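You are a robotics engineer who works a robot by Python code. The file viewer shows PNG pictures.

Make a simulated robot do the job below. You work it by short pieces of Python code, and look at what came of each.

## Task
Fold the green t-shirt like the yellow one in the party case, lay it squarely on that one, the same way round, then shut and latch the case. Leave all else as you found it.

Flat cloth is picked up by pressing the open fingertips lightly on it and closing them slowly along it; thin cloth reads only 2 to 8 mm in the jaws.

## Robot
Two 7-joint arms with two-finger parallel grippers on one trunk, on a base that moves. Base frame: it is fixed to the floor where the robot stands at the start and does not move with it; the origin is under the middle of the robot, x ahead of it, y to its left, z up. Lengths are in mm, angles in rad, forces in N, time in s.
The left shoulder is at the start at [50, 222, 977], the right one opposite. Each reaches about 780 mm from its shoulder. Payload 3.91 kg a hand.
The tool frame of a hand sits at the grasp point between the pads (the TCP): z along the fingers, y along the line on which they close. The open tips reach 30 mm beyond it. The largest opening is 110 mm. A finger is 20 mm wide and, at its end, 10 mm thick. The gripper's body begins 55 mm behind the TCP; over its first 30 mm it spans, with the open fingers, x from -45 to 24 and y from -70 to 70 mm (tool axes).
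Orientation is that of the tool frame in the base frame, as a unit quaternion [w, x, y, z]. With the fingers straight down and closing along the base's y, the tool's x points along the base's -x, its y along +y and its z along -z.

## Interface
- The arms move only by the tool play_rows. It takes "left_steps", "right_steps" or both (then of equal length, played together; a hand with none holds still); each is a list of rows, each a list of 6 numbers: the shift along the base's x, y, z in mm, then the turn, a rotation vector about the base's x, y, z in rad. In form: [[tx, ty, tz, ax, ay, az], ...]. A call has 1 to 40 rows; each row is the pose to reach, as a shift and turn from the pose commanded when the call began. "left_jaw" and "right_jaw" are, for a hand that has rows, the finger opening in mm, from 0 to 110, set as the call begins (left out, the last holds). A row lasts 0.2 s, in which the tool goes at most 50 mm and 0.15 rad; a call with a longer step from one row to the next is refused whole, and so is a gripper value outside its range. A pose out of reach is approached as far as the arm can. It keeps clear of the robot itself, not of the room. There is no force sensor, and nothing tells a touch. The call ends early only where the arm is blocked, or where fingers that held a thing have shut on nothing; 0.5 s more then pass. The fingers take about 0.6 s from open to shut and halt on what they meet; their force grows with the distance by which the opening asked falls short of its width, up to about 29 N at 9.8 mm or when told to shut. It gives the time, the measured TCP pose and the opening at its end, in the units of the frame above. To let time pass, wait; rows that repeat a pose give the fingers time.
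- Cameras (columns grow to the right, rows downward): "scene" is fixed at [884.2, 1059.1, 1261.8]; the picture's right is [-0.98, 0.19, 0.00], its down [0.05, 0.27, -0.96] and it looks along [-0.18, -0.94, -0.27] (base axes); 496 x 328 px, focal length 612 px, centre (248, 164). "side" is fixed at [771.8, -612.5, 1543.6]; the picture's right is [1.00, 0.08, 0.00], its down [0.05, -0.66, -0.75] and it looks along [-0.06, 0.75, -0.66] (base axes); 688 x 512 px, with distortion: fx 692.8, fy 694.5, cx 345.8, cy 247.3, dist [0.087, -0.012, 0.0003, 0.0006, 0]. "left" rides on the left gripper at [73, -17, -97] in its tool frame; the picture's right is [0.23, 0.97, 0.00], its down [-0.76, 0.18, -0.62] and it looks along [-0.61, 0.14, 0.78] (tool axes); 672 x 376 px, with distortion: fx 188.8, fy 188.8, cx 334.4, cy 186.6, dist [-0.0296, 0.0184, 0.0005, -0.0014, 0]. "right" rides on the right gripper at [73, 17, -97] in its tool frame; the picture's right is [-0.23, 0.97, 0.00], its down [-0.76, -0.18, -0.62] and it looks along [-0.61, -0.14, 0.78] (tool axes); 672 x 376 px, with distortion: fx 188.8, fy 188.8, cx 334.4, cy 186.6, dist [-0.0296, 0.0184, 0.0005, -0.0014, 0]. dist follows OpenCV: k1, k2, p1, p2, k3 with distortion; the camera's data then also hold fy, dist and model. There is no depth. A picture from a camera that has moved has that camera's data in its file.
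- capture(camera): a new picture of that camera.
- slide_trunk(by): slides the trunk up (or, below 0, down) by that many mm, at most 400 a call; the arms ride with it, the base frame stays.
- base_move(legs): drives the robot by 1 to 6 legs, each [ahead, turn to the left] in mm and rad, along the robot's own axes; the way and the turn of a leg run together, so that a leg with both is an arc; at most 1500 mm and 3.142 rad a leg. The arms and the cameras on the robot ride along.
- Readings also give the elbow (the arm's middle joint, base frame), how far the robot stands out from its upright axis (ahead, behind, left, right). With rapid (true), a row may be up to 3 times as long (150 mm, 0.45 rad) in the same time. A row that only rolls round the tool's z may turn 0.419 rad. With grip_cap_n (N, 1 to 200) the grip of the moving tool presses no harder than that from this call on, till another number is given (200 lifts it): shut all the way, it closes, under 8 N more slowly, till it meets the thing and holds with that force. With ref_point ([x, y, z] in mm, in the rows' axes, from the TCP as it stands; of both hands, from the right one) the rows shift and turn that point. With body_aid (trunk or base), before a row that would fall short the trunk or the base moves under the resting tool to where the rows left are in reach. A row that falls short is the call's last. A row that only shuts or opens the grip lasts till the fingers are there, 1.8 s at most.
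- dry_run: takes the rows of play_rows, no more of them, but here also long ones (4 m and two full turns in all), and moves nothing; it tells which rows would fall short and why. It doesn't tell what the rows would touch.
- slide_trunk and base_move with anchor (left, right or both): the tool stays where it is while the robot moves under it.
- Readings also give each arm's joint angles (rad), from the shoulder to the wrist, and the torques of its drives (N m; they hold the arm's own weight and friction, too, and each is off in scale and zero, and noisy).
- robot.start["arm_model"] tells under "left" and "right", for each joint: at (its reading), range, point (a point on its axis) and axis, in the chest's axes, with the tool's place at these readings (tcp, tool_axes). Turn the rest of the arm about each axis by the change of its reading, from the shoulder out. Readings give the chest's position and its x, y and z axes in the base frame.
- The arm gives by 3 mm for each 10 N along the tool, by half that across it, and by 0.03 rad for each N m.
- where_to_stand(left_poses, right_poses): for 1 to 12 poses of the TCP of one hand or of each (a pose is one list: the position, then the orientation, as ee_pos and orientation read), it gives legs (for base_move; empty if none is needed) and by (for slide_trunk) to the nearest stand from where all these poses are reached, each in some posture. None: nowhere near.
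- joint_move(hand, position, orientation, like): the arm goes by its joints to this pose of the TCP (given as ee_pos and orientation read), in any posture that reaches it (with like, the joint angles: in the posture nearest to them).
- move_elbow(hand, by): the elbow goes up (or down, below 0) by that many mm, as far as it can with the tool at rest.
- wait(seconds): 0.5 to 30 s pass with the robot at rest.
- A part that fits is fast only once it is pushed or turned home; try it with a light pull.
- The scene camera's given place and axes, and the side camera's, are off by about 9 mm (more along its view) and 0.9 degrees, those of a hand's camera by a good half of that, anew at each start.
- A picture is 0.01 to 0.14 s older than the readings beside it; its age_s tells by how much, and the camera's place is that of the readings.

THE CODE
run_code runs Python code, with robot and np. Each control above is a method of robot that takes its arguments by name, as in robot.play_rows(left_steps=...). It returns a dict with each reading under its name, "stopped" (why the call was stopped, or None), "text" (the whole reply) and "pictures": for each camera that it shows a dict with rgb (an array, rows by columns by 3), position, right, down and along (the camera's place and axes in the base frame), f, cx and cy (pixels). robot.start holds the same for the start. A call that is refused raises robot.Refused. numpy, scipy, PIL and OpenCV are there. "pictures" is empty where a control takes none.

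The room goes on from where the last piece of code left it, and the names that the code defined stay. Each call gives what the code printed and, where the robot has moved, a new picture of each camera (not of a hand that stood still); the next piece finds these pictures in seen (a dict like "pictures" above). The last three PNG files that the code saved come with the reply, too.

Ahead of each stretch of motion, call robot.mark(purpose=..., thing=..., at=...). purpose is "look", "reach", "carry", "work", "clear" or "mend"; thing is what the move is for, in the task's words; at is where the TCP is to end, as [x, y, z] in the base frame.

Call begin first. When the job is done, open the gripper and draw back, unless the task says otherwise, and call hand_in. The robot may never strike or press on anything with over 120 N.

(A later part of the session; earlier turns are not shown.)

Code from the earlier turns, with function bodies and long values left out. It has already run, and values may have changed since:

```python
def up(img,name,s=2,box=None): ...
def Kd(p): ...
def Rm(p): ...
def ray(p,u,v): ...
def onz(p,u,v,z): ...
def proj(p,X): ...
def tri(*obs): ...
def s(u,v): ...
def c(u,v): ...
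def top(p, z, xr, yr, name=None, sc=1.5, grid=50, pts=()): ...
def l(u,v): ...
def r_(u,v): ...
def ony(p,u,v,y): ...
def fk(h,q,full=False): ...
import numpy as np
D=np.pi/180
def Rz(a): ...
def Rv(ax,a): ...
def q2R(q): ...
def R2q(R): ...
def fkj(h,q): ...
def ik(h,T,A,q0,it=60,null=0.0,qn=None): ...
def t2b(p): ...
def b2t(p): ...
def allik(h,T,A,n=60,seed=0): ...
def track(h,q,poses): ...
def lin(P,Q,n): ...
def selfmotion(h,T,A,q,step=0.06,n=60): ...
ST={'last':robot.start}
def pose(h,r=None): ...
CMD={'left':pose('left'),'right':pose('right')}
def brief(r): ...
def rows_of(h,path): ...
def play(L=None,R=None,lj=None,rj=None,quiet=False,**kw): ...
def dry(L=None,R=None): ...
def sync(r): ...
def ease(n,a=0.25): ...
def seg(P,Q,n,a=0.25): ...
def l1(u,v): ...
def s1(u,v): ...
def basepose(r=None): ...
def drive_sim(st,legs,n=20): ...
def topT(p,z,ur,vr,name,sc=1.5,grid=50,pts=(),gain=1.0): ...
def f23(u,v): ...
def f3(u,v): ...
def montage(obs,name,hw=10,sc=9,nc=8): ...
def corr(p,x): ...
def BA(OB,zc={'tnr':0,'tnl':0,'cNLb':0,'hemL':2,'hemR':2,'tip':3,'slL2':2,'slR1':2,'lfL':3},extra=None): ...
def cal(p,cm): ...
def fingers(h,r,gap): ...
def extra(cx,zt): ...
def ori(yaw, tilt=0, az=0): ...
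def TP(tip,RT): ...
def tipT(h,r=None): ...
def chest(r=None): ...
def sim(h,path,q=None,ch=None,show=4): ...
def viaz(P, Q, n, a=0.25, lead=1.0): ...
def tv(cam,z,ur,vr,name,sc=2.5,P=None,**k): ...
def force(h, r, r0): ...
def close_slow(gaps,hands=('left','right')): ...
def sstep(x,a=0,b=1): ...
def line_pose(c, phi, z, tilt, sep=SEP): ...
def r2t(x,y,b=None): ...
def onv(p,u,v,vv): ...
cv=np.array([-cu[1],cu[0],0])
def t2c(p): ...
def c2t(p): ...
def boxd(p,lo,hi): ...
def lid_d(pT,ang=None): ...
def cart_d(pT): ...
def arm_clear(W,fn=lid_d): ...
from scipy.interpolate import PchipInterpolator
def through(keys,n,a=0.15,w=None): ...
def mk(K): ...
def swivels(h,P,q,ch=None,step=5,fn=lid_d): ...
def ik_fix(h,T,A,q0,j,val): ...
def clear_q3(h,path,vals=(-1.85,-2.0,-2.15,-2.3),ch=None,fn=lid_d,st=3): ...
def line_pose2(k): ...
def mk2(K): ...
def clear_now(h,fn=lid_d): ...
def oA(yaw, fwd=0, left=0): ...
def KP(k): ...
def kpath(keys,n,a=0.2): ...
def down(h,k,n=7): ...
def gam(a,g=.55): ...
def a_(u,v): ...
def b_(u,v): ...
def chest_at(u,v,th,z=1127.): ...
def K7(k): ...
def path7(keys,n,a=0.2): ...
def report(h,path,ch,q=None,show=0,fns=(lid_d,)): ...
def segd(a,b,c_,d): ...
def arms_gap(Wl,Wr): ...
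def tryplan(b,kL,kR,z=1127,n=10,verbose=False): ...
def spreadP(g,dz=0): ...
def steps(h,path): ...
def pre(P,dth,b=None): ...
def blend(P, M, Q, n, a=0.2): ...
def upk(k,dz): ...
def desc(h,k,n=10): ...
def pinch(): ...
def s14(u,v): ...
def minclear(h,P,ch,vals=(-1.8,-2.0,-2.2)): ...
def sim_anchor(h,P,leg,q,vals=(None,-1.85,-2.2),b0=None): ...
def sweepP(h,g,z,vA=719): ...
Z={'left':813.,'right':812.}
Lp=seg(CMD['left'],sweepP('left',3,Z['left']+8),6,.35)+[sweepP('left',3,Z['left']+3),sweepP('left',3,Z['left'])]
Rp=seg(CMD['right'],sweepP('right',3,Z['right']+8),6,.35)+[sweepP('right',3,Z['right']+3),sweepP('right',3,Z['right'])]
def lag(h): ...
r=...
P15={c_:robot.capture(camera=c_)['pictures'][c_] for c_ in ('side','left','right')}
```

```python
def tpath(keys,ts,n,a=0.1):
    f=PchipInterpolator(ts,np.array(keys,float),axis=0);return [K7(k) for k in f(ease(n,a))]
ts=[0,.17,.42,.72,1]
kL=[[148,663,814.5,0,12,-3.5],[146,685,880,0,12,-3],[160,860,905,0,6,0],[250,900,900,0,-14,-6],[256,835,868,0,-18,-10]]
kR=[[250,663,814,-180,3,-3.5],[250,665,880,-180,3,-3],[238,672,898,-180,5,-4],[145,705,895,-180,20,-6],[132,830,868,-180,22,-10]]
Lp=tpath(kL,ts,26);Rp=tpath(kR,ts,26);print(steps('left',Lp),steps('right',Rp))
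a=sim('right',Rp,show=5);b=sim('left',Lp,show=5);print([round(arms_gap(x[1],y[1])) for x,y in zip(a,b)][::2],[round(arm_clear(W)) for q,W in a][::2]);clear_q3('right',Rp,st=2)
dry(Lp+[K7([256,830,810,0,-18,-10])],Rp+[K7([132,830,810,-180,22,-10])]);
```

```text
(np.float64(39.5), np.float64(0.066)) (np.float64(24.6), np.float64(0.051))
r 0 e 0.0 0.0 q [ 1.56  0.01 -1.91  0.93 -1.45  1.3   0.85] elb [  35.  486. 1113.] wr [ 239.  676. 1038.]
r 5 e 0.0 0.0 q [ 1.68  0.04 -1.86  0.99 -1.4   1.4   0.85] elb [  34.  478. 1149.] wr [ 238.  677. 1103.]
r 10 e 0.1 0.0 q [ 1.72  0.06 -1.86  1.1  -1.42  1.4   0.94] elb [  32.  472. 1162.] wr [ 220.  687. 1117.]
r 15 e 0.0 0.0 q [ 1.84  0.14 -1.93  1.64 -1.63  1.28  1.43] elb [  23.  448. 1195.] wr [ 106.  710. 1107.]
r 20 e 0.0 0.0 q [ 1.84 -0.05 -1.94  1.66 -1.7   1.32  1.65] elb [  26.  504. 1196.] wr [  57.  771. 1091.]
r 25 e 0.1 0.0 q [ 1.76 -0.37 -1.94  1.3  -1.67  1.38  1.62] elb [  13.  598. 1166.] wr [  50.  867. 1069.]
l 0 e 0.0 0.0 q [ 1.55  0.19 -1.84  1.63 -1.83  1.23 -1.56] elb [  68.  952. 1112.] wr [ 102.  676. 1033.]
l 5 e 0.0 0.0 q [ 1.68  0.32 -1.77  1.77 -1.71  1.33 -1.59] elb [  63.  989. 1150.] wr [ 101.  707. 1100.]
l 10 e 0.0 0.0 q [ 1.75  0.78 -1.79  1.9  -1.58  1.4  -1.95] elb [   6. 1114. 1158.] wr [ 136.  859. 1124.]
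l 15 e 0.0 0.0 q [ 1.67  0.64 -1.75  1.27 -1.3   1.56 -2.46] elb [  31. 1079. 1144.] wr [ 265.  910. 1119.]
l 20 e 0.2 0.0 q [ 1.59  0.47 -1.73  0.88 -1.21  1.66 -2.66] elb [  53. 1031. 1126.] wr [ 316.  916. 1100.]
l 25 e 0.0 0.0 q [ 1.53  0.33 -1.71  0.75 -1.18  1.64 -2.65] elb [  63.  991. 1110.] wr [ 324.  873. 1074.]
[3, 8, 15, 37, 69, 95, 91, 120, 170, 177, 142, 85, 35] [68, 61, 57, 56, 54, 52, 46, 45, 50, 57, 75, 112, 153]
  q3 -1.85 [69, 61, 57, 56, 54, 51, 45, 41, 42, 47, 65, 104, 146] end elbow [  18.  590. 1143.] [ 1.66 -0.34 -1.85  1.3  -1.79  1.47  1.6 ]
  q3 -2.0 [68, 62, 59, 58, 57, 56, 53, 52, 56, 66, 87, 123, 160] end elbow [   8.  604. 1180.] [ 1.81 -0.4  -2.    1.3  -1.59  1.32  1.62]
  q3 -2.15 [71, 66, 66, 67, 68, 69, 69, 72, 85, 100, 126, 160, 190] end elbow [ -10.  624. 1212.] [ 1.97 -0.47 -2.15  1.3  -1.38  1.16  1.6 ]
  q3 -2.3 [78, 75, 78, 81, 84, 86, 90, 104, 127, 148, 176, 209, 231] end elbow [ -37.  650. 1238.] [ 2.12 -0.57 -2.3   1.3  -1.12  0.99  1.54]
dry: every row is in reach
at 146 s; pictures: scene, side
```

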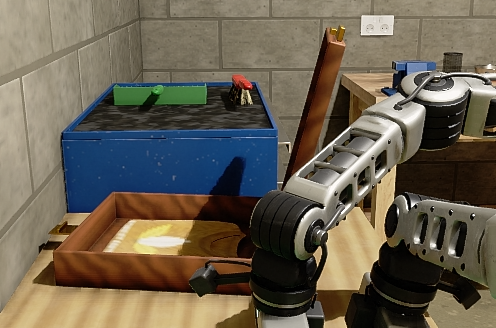

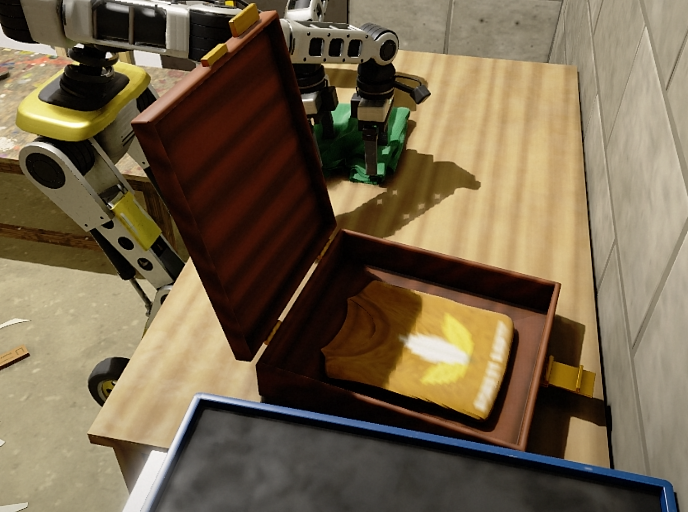

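```python
def bar(k,sep):
    # k: centre u,v,z (table), azimuth right->left, pitch toward the hem side, leans of left and right hand
    phi,p,lL,lR=k[3:7];Rr=Rz(phi*D)@Rv([-1,0,0],p*D);b=np.array([np.cos(phi*D),np.sin(phi*D),0]);c3=np.array(k[:3],float)
    return TP(c3+b*sep/2,Rr@ori(0,lL,180)),TP(c3-b*sep/2,Rr@ori(-180,lR,0))
def barpath(keys,n,sep,a=0.15):
    o=[bar(k,sep) for k in through(keys,n,a,w=[1,1,1,3,3,3,3])];return [x for x,y in o],[y for x,y in o]
CPH=np.arctan2(cv[1],cv[0])/D
def ck(cu_,z,p,lean,cv_=0): q=c2t([cu_,cv_,z]);return [q[0],q[1],z,CPH,p,lean,lean]
def hand_clear(P,fn):
    T,A=P;best=1e9
    for pt,rad in [((x,y,z),0) for x in(-45,24) for y in(-70,70) for z in(-55,-110)]+[((80,0,-100),32),((0,0,30),14)]:
        best=min(best,fn(b2t(T+A@np.array(pt,float)))-rad)
    return best
def full(Lp,Rp,ch,qL,qR,show=0,st=2):
    a=sim('left',Lp,q=qL,ch=ch,show=show);b=sim('right',Rp,q=qR,ch=ch,show=show)
    print(' L lid',[round(arm_clear(W)) for q,W in a][::st]);print(' R lid',[round(arm_clear(W)) for q,W in b][::st]);print(' R cart',min(round(arm_clear(W,cart_d)) for q,W in b),'hands lid',min(round(hand_clear(P,lid_d)) for P in Lp+Rp),'gap',min(round(arms_gap(x[1],y[1])) for x,y in zip(a,b)))
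    for o in (a,b): Q=np.array([q for q,W in o]);print('  q',Q.min(0),Q.max(0))
    return a[-1][0],b[-1][0]
qa,qb=b[-1][0],a[-1][0]
b0=basepose();cc_=r2t(420,0)
k1=[[194,830,811,0,10,18,22],[194,825,930,3,8,18,22],[185,790,1080,30,12,20,22],[150,720,1240,70,25,22,22],[cc_[0],cc_[1],1355,b0[2]/D+90,40,22,22]]
La,Ra=barpath(k1,32,124);qa2,qb2=full(La,Ra,chest(),qa,qb,show=8)
for cb in (-400,-370):
    sb=c2t([cb,0,0]);print('stand',sb)
    ch4=chest_at(sb[0],sb[1],CPH-90,1240)
    k2=[ck(cb+420,1472,40,22),ck(70,1440,38,25),ck(70,1300,25,30),ck(65,1190,15,32)]
    Lb,Rb=barpath(k2,12,124);qa3,qb3=full(Lb,Rb,ch4,qa2,qb2)
    ch5=chest_at(sb[0],sb[1],CPH-90,1130)
    k3=[ck(65,1080,15,32),ck(55,1050,12,32),ck(170,935,10,30),ck(272,838,8,28)]
    Lc_,Rc2=barpath(k3,14,124);full(Lc_,Rc2,ch5,qa3,qb3,show=6)
```

```text
l 0 e 0.1 0.0 q [ 1.44  0.27 -1.73  0.65 -1.2   1.56 -2.74] elb [  63.  974. 1081.] wr [ 324.  866. 1020.]
l 8 e 0.0 0.0 q [ 1.7   0.33 -1.68  0.78 -1.13  1.78 -2.49] elb [  61.  992. 1158.] wr [ 320.  865. 1172.]
l 16 e 0.0 0.0 q [ 1.96  0.54 -1.57  1.08 -0.95  1.72 -1.73] elb [  26. 1052. 1224.] wr [ 253.  903. 1321.]
l 24 e 0.0 0.0 q [ 2.32  0.65 -1.53  1.48 -1.    1.48 -0.88] elb [ -36. 1086. 1293.] wr [  95.  877. 1443.]
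l 31 e 0.0 0.0 q [ 2.55  0.55 -1.53  1.46 -1.12  1.47 -0.62] elb [ -74. 1062. 1344.] wr [   5.  841. 1511.]
r 0 e 0.1 0.0 q [ 1.58 -0.37 -1.97  1.25 -1.83  1.36  1.6 ] elb [  16.  598. 1118.] wr [  50.  865. 1015.]
r 8 e 0.0 0.0 q [ 1.86 -0.2  -1.7   1.46 -1.66  1.51  1.44] elb [  19.  549. 1204.] wr [  47.  834. 1167.]
r 16 e 0.0 0.0 q [ 2.07  0.18 -1.44  1.67 -1.5   1.6   0.69] elb [  -6.  439. 1266.] wr [  36.  720. 1320.]
r 24 e 0.0 0.0 q [ 2.18  0.44 -1.21  1.6  -1.39  1.7  -0.17] elb [ -49.  365. 1288.] wr [  14.  600. 1444.]
r 31 e 0.0 0.0 q [ 2.29  0.48 -1.11  1.46 -1.4   1.72 -0.53] elb [ -73.  355. 1308.] wr [ -18.  553. 1511.]
 L lid [420, 419, 418, 418, 421, 428, 434, 438, 440, 441, 440, 438, 440, 445, 450, 453]
 R lid [163, 155, 140, 126, 115, 101, 87, 81, 81, 87, 95, 104, 115, 128, 138, 144]
 R cart 479 hands lid 213 gap 25
  q [ 1.44  0.27 -1.73  0.65 -1.2   1.47 -2.74] [ 2.55  0.67 -1.53  1.49 -0.94  1.81 -0.62]
  q [ 1.58 -0.37 -1.97  1.25 -1.83  1.36 -0.53] [ 2.29  0.48 -1.11  1.68 -1.38  1.72  1.6 ]
stand [-180.82  309.66    0.  ]
 L lid [193, 189, 188, 186, 152, 117]
 R lid [184, 176, 172, 169, 167, 130]
 R cart 253 hands lid 76 gap 154
  q [ 2.01  0.54 -1.7   1.41 -1.14  1.06 -0.69] [ 2.54  0.77 -1.53  1.82 -1.11  1.46 -0.62]
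  q [ 1.64  0.49 -1.22  1.41 -1.43  1.33 -0.62] [ 2.27  0.74 -1.11  1.82 -1.37  1.7  -0.52]
l 0 e 0.1 0.0 q [ 2.01  0.78 -1.71  1.83 -1.13  1.06 -0.62] elb [ 139.  680. 1223.] wr [ 258.  419. 1254.]
l 6 e 0.0 0.0 q [ 1.73  0.59 -1.78  1.44 -1.14  0.98 -0.89] elb [ 180.  628. 1167.] wr [ 354.  399. 1140.]
l 12 e 12.9 0.026 q [ 1.42  0.09 -1.63  0.38 -1.1   1.14 -1.45] elb [ 196.  482. 1084.] wr [ 460.  375. 1036.]
l 13 e 17.3 0.034 q [ 1.39  0.09 -1.51  0.38 -1.22  1.15 -1.44] elb [ 195.  482. 1078.] wr [ 459.  375. 1032.]
r 0 e 0.1 0.0 q [ 1.63  0.75 -1.23  1.83 -1.37  1.33 -0.52] elb [  30. -141. 1151.] wr [ 201.   67. 1254.]
r 6 e 0.0 0.0 q [ 1.44  0.59 -1.34  1.44 -1.45  1.21 -0.82] elb [  63. -106. 1102.] wr [ 299.   56. 1140.]
r 12 e 12.9 0.026 q [ 1.34  0.08 -1.17  0.38 -1.55  1.22 -1.42] elb [ 120.   31. 1068.] wr [ 407.   46. 1036.]
r 13 e 17.3 0.034 q [ 1.29  0.06 -0.96  0.38 -1.77  1.25 -1.43] elb [ 119.   35. 1059.] wr [ 406.   46. 1032.]
 L lid [62, 56, 81, 100, 102, 75, 22]
 R lid [62, 56, 79, 96, 96, 74, 19]
 R cart 44 hands lid 33 gap 185
  q [ 1.39  0.09 -1.78  0.38 -1.22  0.97 -1.45] [ 2.01  0.79 -1.51  1.85 -1.02  1.16 -0.61]
  q [ 1.29  0.06 -1.36  0.38 -1.77  1.2  -1.43] [ 1.63  0.76 -0.96  1.85 -1.37  1.33 -0.52]
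stand [-151.2   304.86    0.  ]
 L lid [168, 168, 167, 166, 149, 116]
 R lid [162, 158, 156, 154, 153, 130]
 R cart 248 hands lid 76 gap 155
  q [ 2.05  0.56 -1.71  1.47 -1.14  1.05 -0.63] [ 2.54  0.82 -1.53  1.94 -1.11  1.46 -0.54]
  q [ 1.65  0.5  -1.22  1.47 -1.4   1.32 -0.55] [ 2.26  0.79 -1.1   1.94 -1.35  1.7  -0.44]
l 0 e 0.1 0.0 q [ 2.04  0.83 -1.72  1.95 -1.15  1.04 -0.54] elb [ 158.  689. 1226.] wr [ 258.  419. 1254.]
l 6 e 0.0 0.0 q [ 1.76  0.66 -1.81  1.6  -1.19  0.93 -0.79] elb [ 201.  641. 1173.] wr [ 354.  399. 1140.]
l 12 e 0.1 0.0 q [ 1.45  0.2  -1.73  0.61 -1.04  1.08 -1.35] elb [ 229.  508. 1091.] wr [ 477.  371. 1035.]
l 13 e 0.0 0.0 q [ 1.43  0.15 -1.72  0.52 -1.03  1.1  -1.39] elb [ 228.  494. 1086.] wr [ 482.  370. 1030.]
r 0 e 0.1 0.0 q [ 1.64  0.8  -1.22  1.95 -1.37  1.31 -0.44] elb [  48. -155. 1152.] wr [ 201.   67. 1254.]
r 6 e 0.0 0.0 q [ 1.44  0.66 -1.35  1.6  -1.47  1.19 -0.72] elb [  79. -126. 1102.] wr [ 299.   56. 1140.]
r 12 e 0.1 0.0 q [ 1.34  0.19 -1.36  0.61 -1.41  1.18 -1.31] elb [ 142.   -7. 1066.] wr [ 424.   44. 1035.]
r 13 e 0.0 0.0 q [ 1.34  0.15 -1.35  0.52 -1.4   1.19 -1.36] elb [ 145.    7. 1067.] wr [ 429.   43. 1030.]
 L lid [62, 56, 83, 109, 114, 91, 53]
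 R lid [62, 56, 83, 105, 113, 95, 54]
 R cart 38 hands lid 33 gap 183
  q [ 1.43  0.15 -1.81  0.52 -1.21  0.93 -1.39] [ 2.04  0.84 -1.72  1.98 -1.03  1.1  -0.53]
  q [ 1.34  0.15 -1.38  0.52 -1.48  1.16 -1.36] [ 1.64  0.82 -1.22  1.98 -1.37  1.31 -0.43]
at 146 s; pictures: none, as the robot has not moved
```

```python
robot.mark(purpose='reach',thing='green t-shirt',at=[float(x) for x in K7([256,830,810,0,-18,-10])[0]])
r=play(Lp,Rp)
P16={c_:robot.capture(camera=c_)['pictures'][c_] for c_ in ('side','left','right')}
up(gam(P16['side']['rgb'],.6),'a.png',8,(295,60,435,195))
tv('left',815,(40,360),(560,960),'b.png',2.6,P=P16,gain=1.6)
tv('right',815,(40,360),(560,960),'c.png',2.6,P=P16,gain=1.6);
```

```text
t 151.8 stopped None base [218.6, 624.6, -0.214] chest [216.9, 622.9, 1123.7] out [660.0, 290.0, 360.0, 290.0]
  left tcp(T) [264.9 839.9 896.1] gap 102.0 elbow(T) [  63.  991. 1108.] q [ 1.52  0.33 -1.69  0.76 -1.2   1.64 -2.65] tq [12.43  0.01  3.15 -0.05  0.3   0.14  0.03]
  right tcp(T) [120.5 835.2 895.5] gap 102.3 elbow(T) [  14.  597. 1164.] q [ 1.75 -0.37 -1.94  1.29 -1.67  1.38  1.62] tq [12.49  2.4   3.95 -2.08 -0.56  0.05  0.16]
at 152 s; pictures: scene, right, left, side, a.png, b.png, c.png
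```

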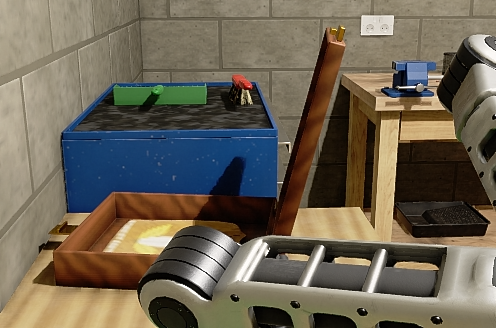

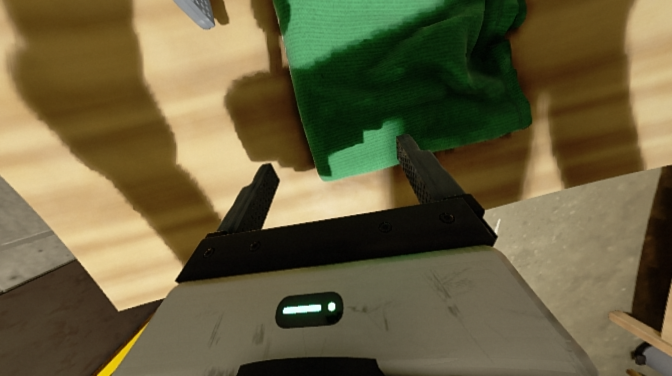

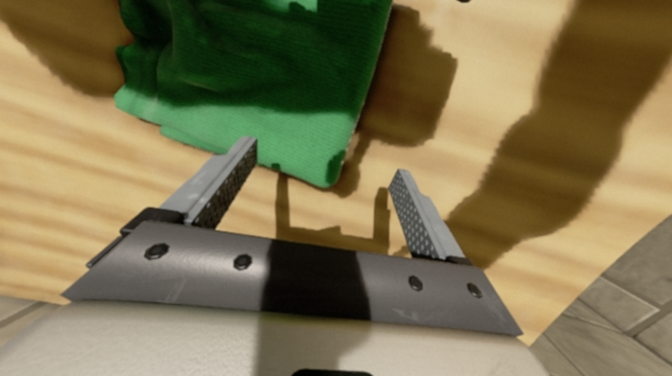

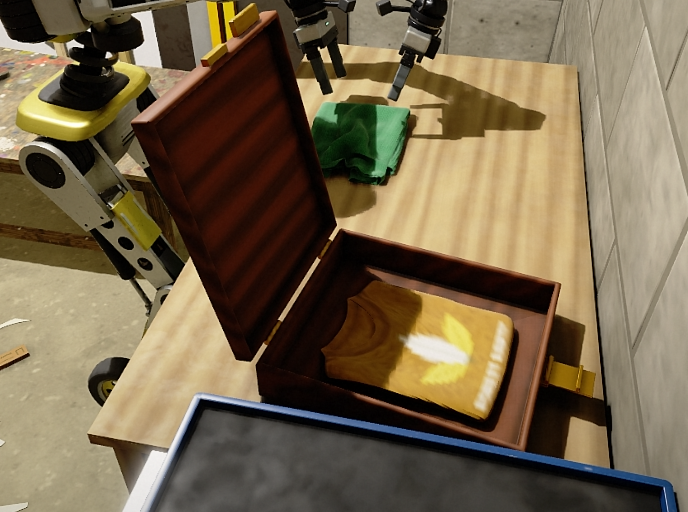

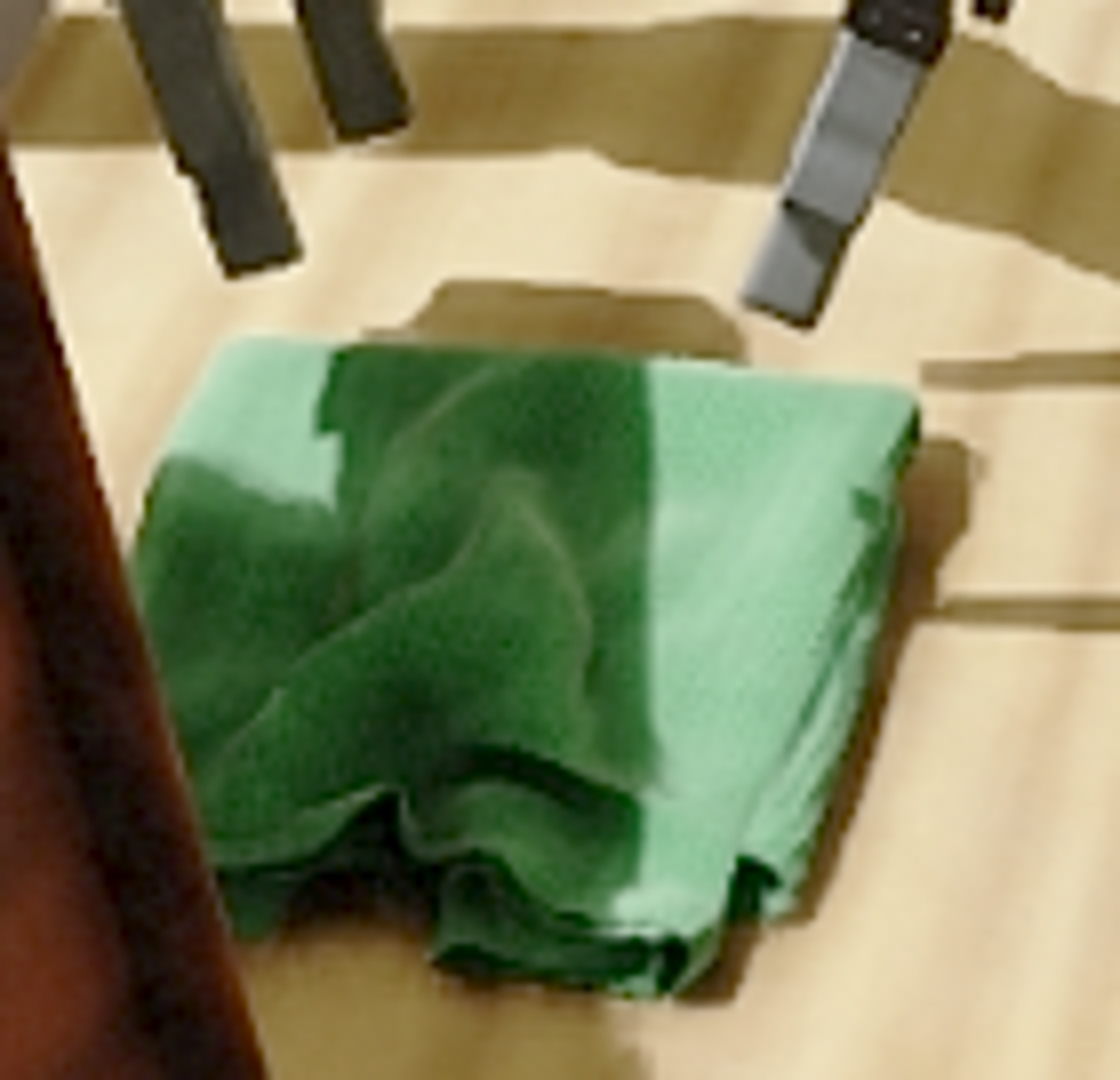

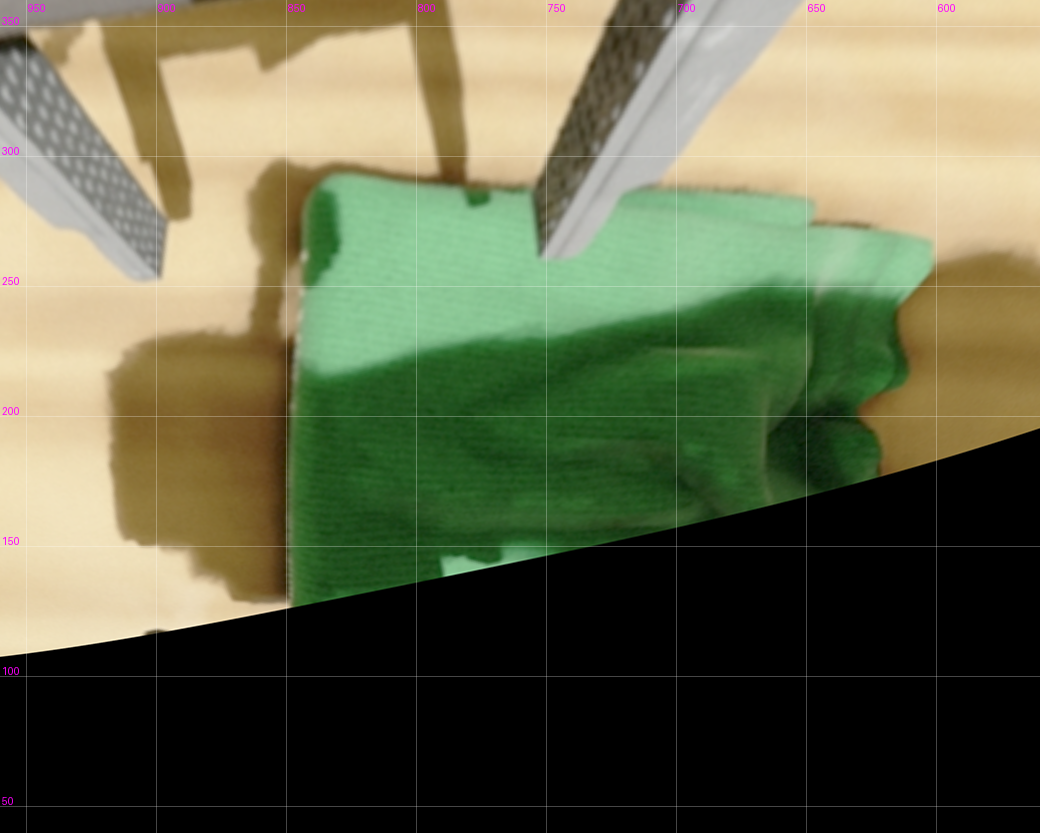

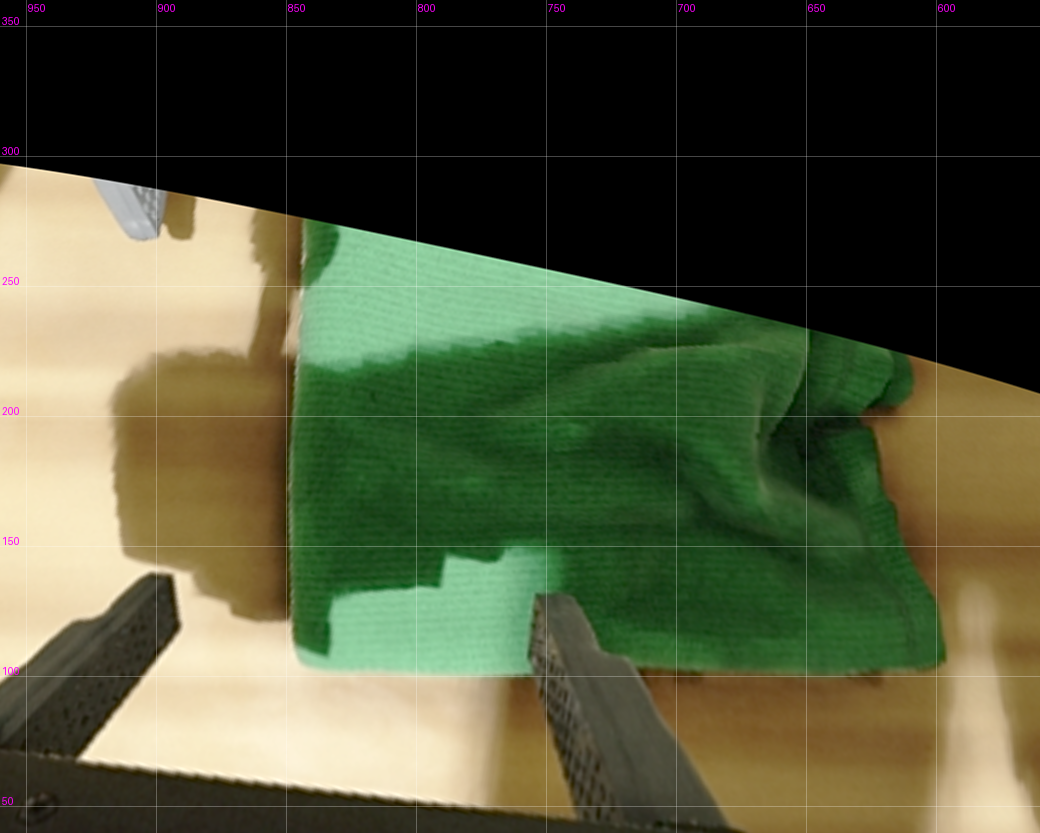

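```python
def e4pose(h,z,p=6):
    if h=='left': return TP([256,824,z],Rv([-1,0,0],p*D)@ori(0,18,180))
    return TP([132,829,z+.6],Rv([-1,0,0],p*D)@ori(-180,22,0))
Z={'left':809.,'right':809.}
Lp=seg(CMD['left'],e4pose('left',818),6,.35)+[e4pose('left',812),e4pose('left',809)]
Rp=seg(CMD['right'],e4pose('right',818),6,.35)+[e4pose('right',812),e4pose('right',809)]
r=play(Lp,Rp,lj=46,rj=46)
for i in range(2):
    lg={h:lag(h) for h in Z};print(Z,lg)
    if min(lg.values())>0.5: break
    for h in Z:
        if lg[h]<=0.5: Z[h]-=1.2
    r=play([e4pose('left',Z['left'])],[e4pose('right',Z['right'])],quiet=True)
print(Z,{h:lag(h) for h in Z})
pl=robot.capture(camera='left')['pictures']['left'];pr=robot.capture(camera='right')['pictures']['right']
up(np.vstack([gam(pl['rgb'][40:240,180:500],.6),gam(pr['rgb'][40:240,180:500],.6)]),'a.png',3)
```

```text
t 153.6 stopped None base [218.6, 624.6, -0.214] chest [216.7, 623.0, 1122.6] out [660.0, 290.0, 330.0, 290.0]
  left tcp(T) [265.2 827.4 838.1] gap 45.9 elbow(T) [  64.  956. 1079.] q [ 1.43  0.21 -1.73  0.6  -1.26  1.59 -2.71] tq [11.63 -0.45  2.2  -0.17  0.18  0.1  -0.01]
  right tcp(T) [120.9 832.4 838. ] gap 45.5 elbow(T) [  21.  587. 1124.] q [ 1.6  -0.34 -1.99  1.31 -1.83  1.28  1.66] tq [12.05  0.1   3.94 -1.89 -0.31  0.02  0.14]
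{'left': 809.0, 'right': 809.0} {'left': np.float64(0.7246041243539594), 'right': np.float64(0.736860668041345)}
{'left': 809.0, 'right': 809.0} {'left': np.float64(0.7246041243539594), 'right': np.float64(0.736860668041345)}
at 154 s; pictures: scene, right, left, side, a.png
```

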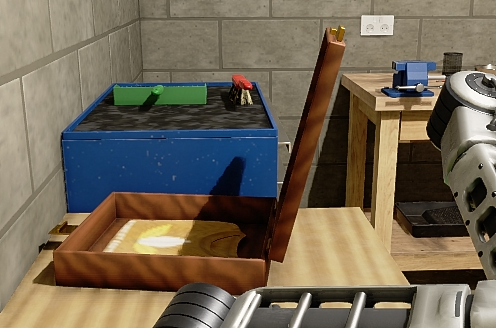

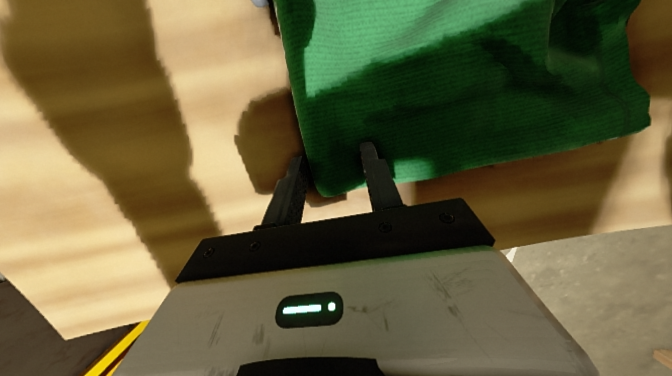

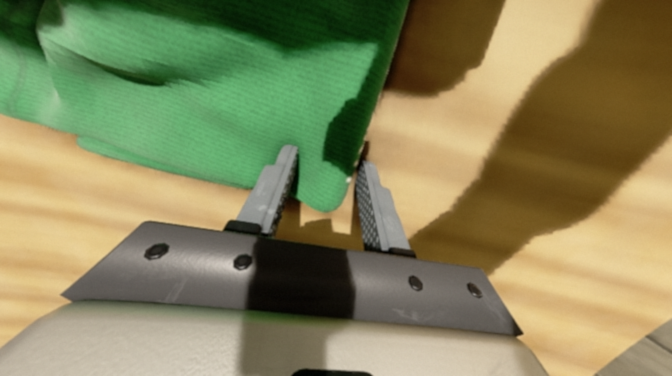

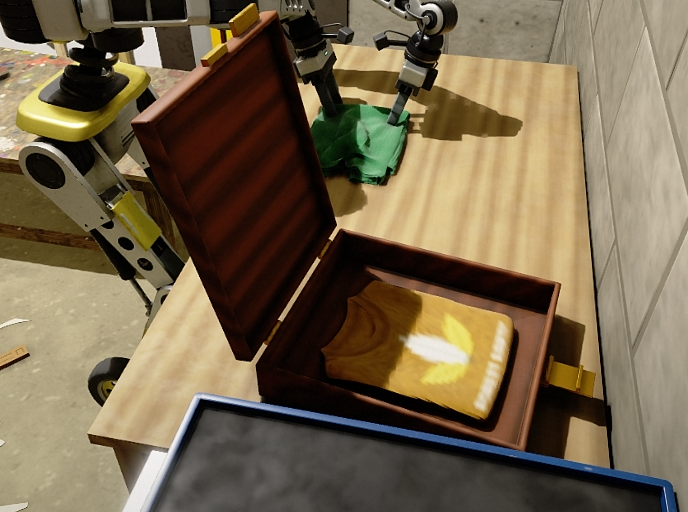

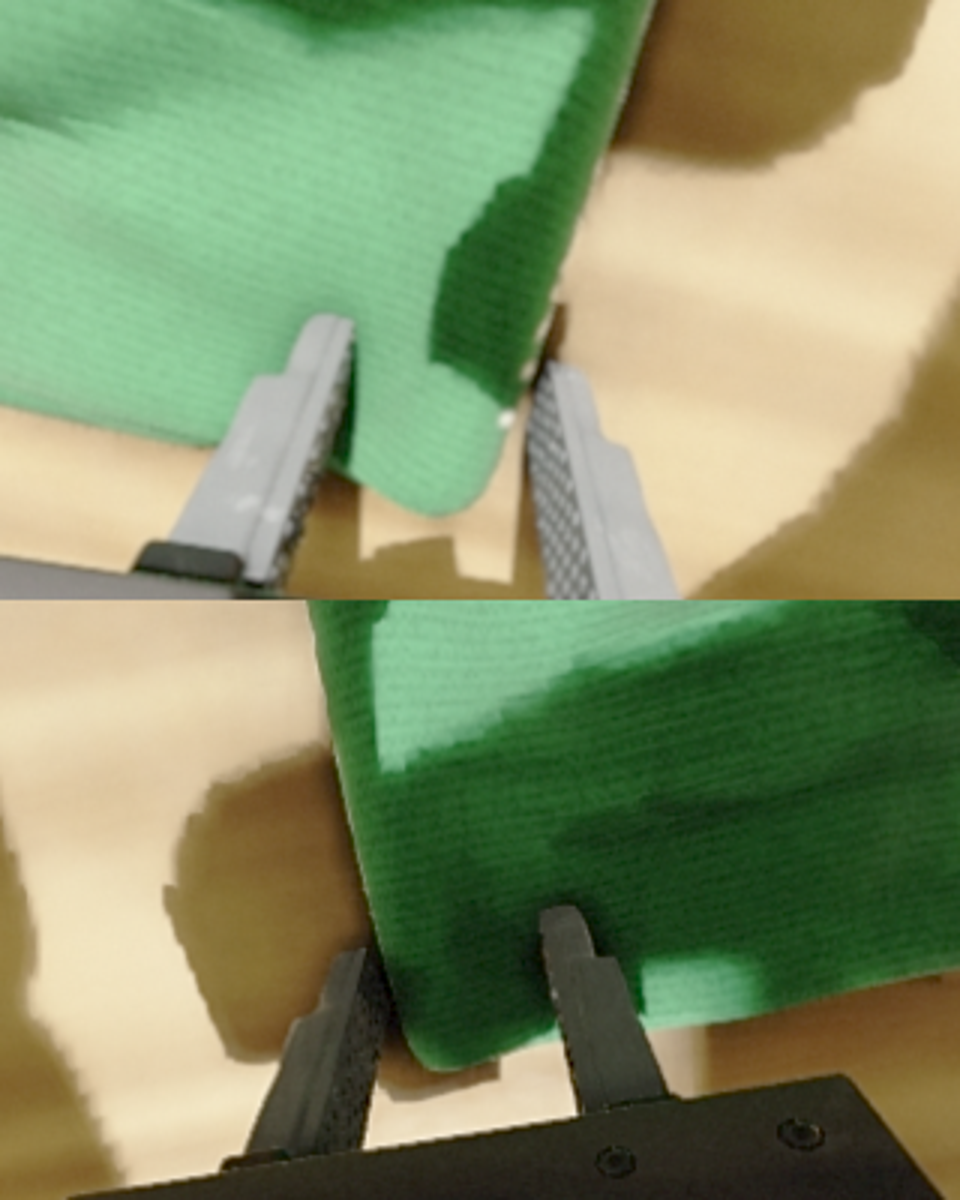

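```python
robot.mark(purpose='reach',thing='green t-shirt',at=[float(x) for x in CMD['left'][0]])
pinch();print(lag('left'),lag('right'))
P17={c_:robot.capture(camera=c_)['pictures'][c_] for c_ in ('side','left','right')}
up(np.vstack([gam(P17['left']['rgb'][40:240,180:500],.6),gam(P17['right']['rgb'][40:240,180:500],.6)]),'a.png',3)
up(gam(P17['side']['rgb'],.6),'b.png',8,(295,60,435,195))
```

```text
157.2 11.9 13.9
158.2 8.9 7.6
1.8246041243539821 2.4368606680413905
at 158 s; pictures: scene, right, left, side, a.png, b.png
```

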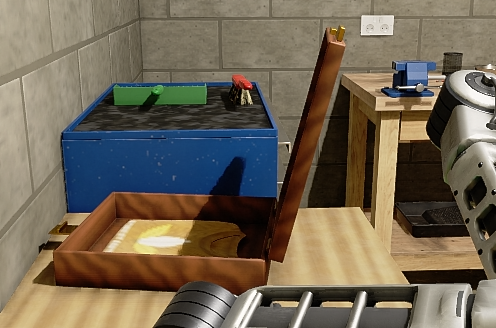

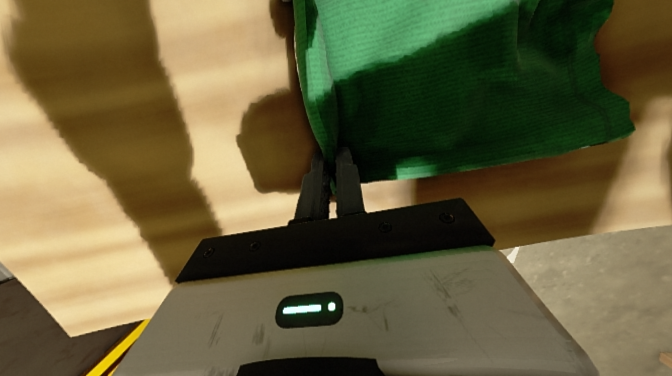

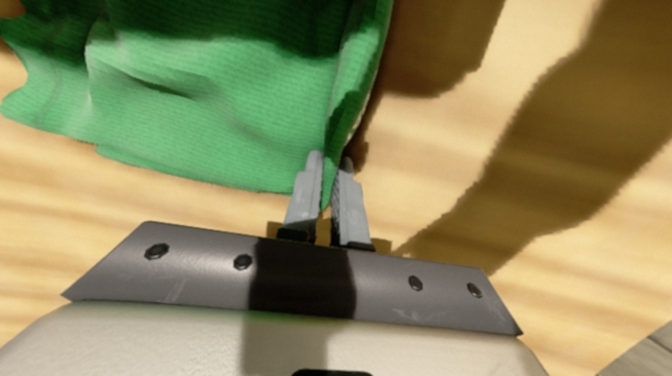

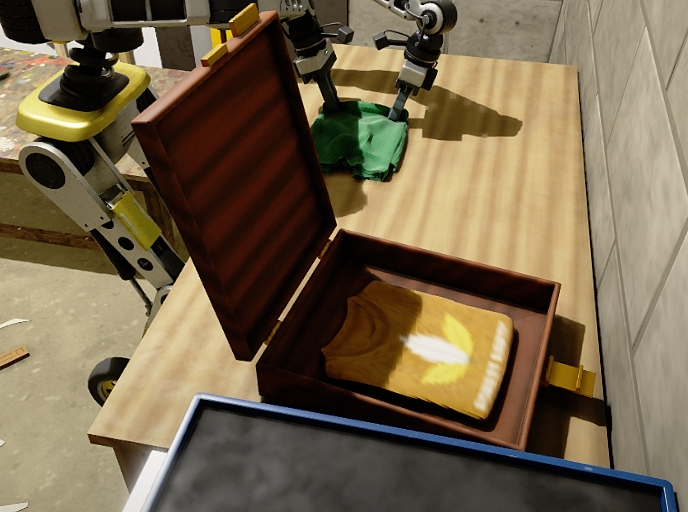

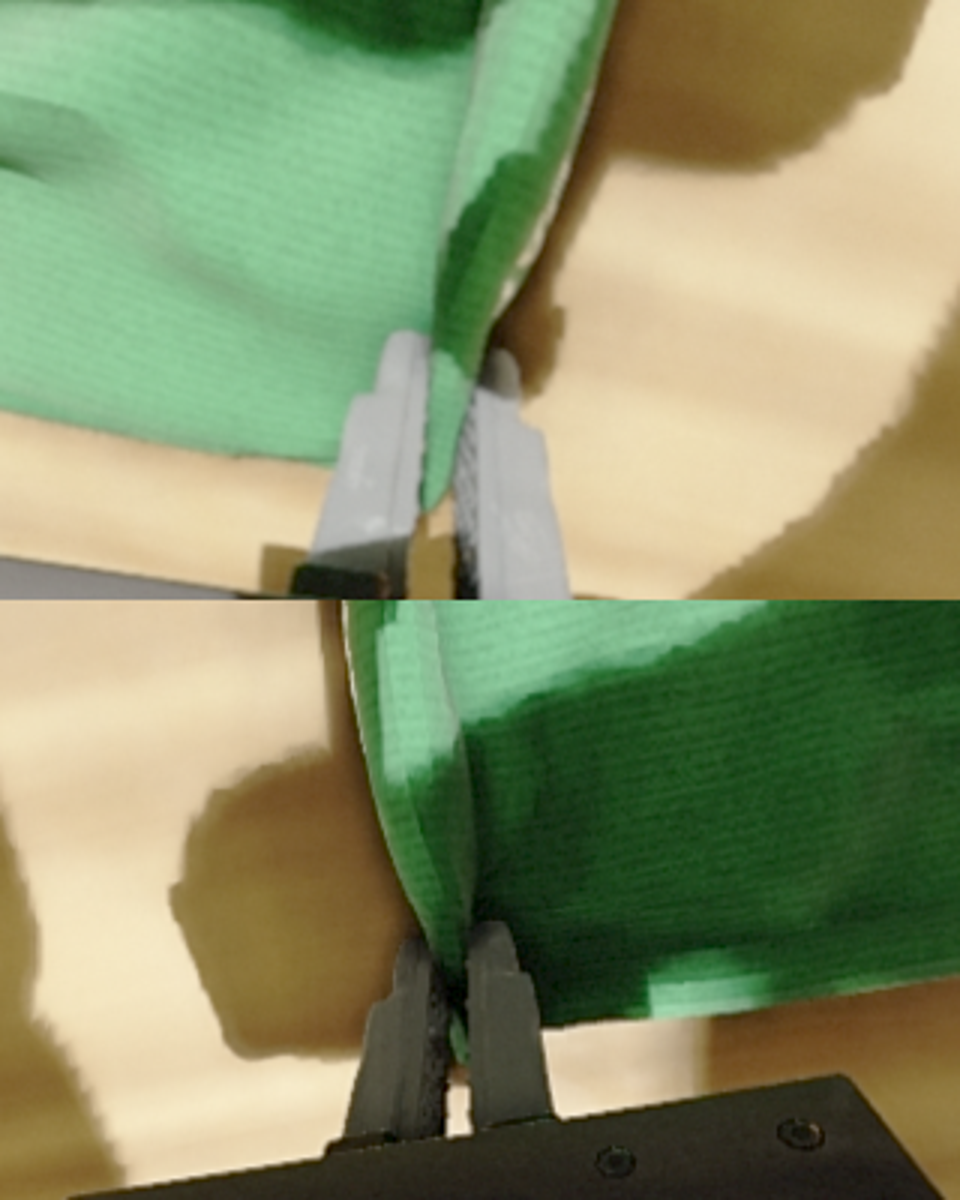

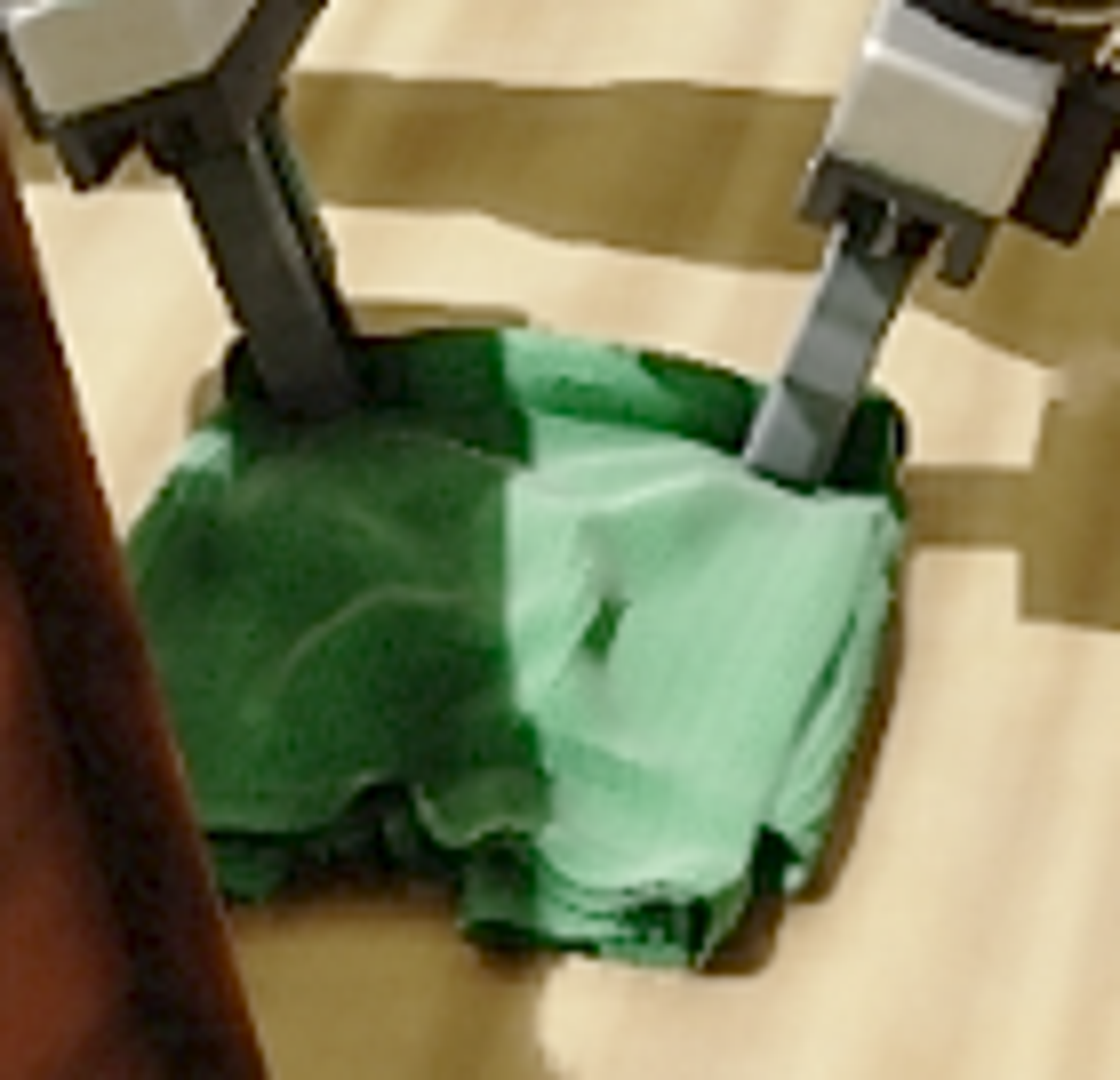

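```python
import inspect
P={c:robot.capture(camera=c)['pictures'][c] for c in ['scene','side','left','right']}
up(P['side']['rgb'],'a.png',2); up(P['scene']['rgb'],'b.png',2.5)
up(np.vstack([P['left']['rgb'],P['right']['rgb']]),'c.png',1.7)
print(tipT('left'),tipT('right'),lag('left'),lag('right'))
```

```text
[255.42 823.59 810.84] [132.47 829.23 812.09] 1.8246041243539821 2.4368606680413905
at 158 s; pictures: a.png, b.png, c.png
```

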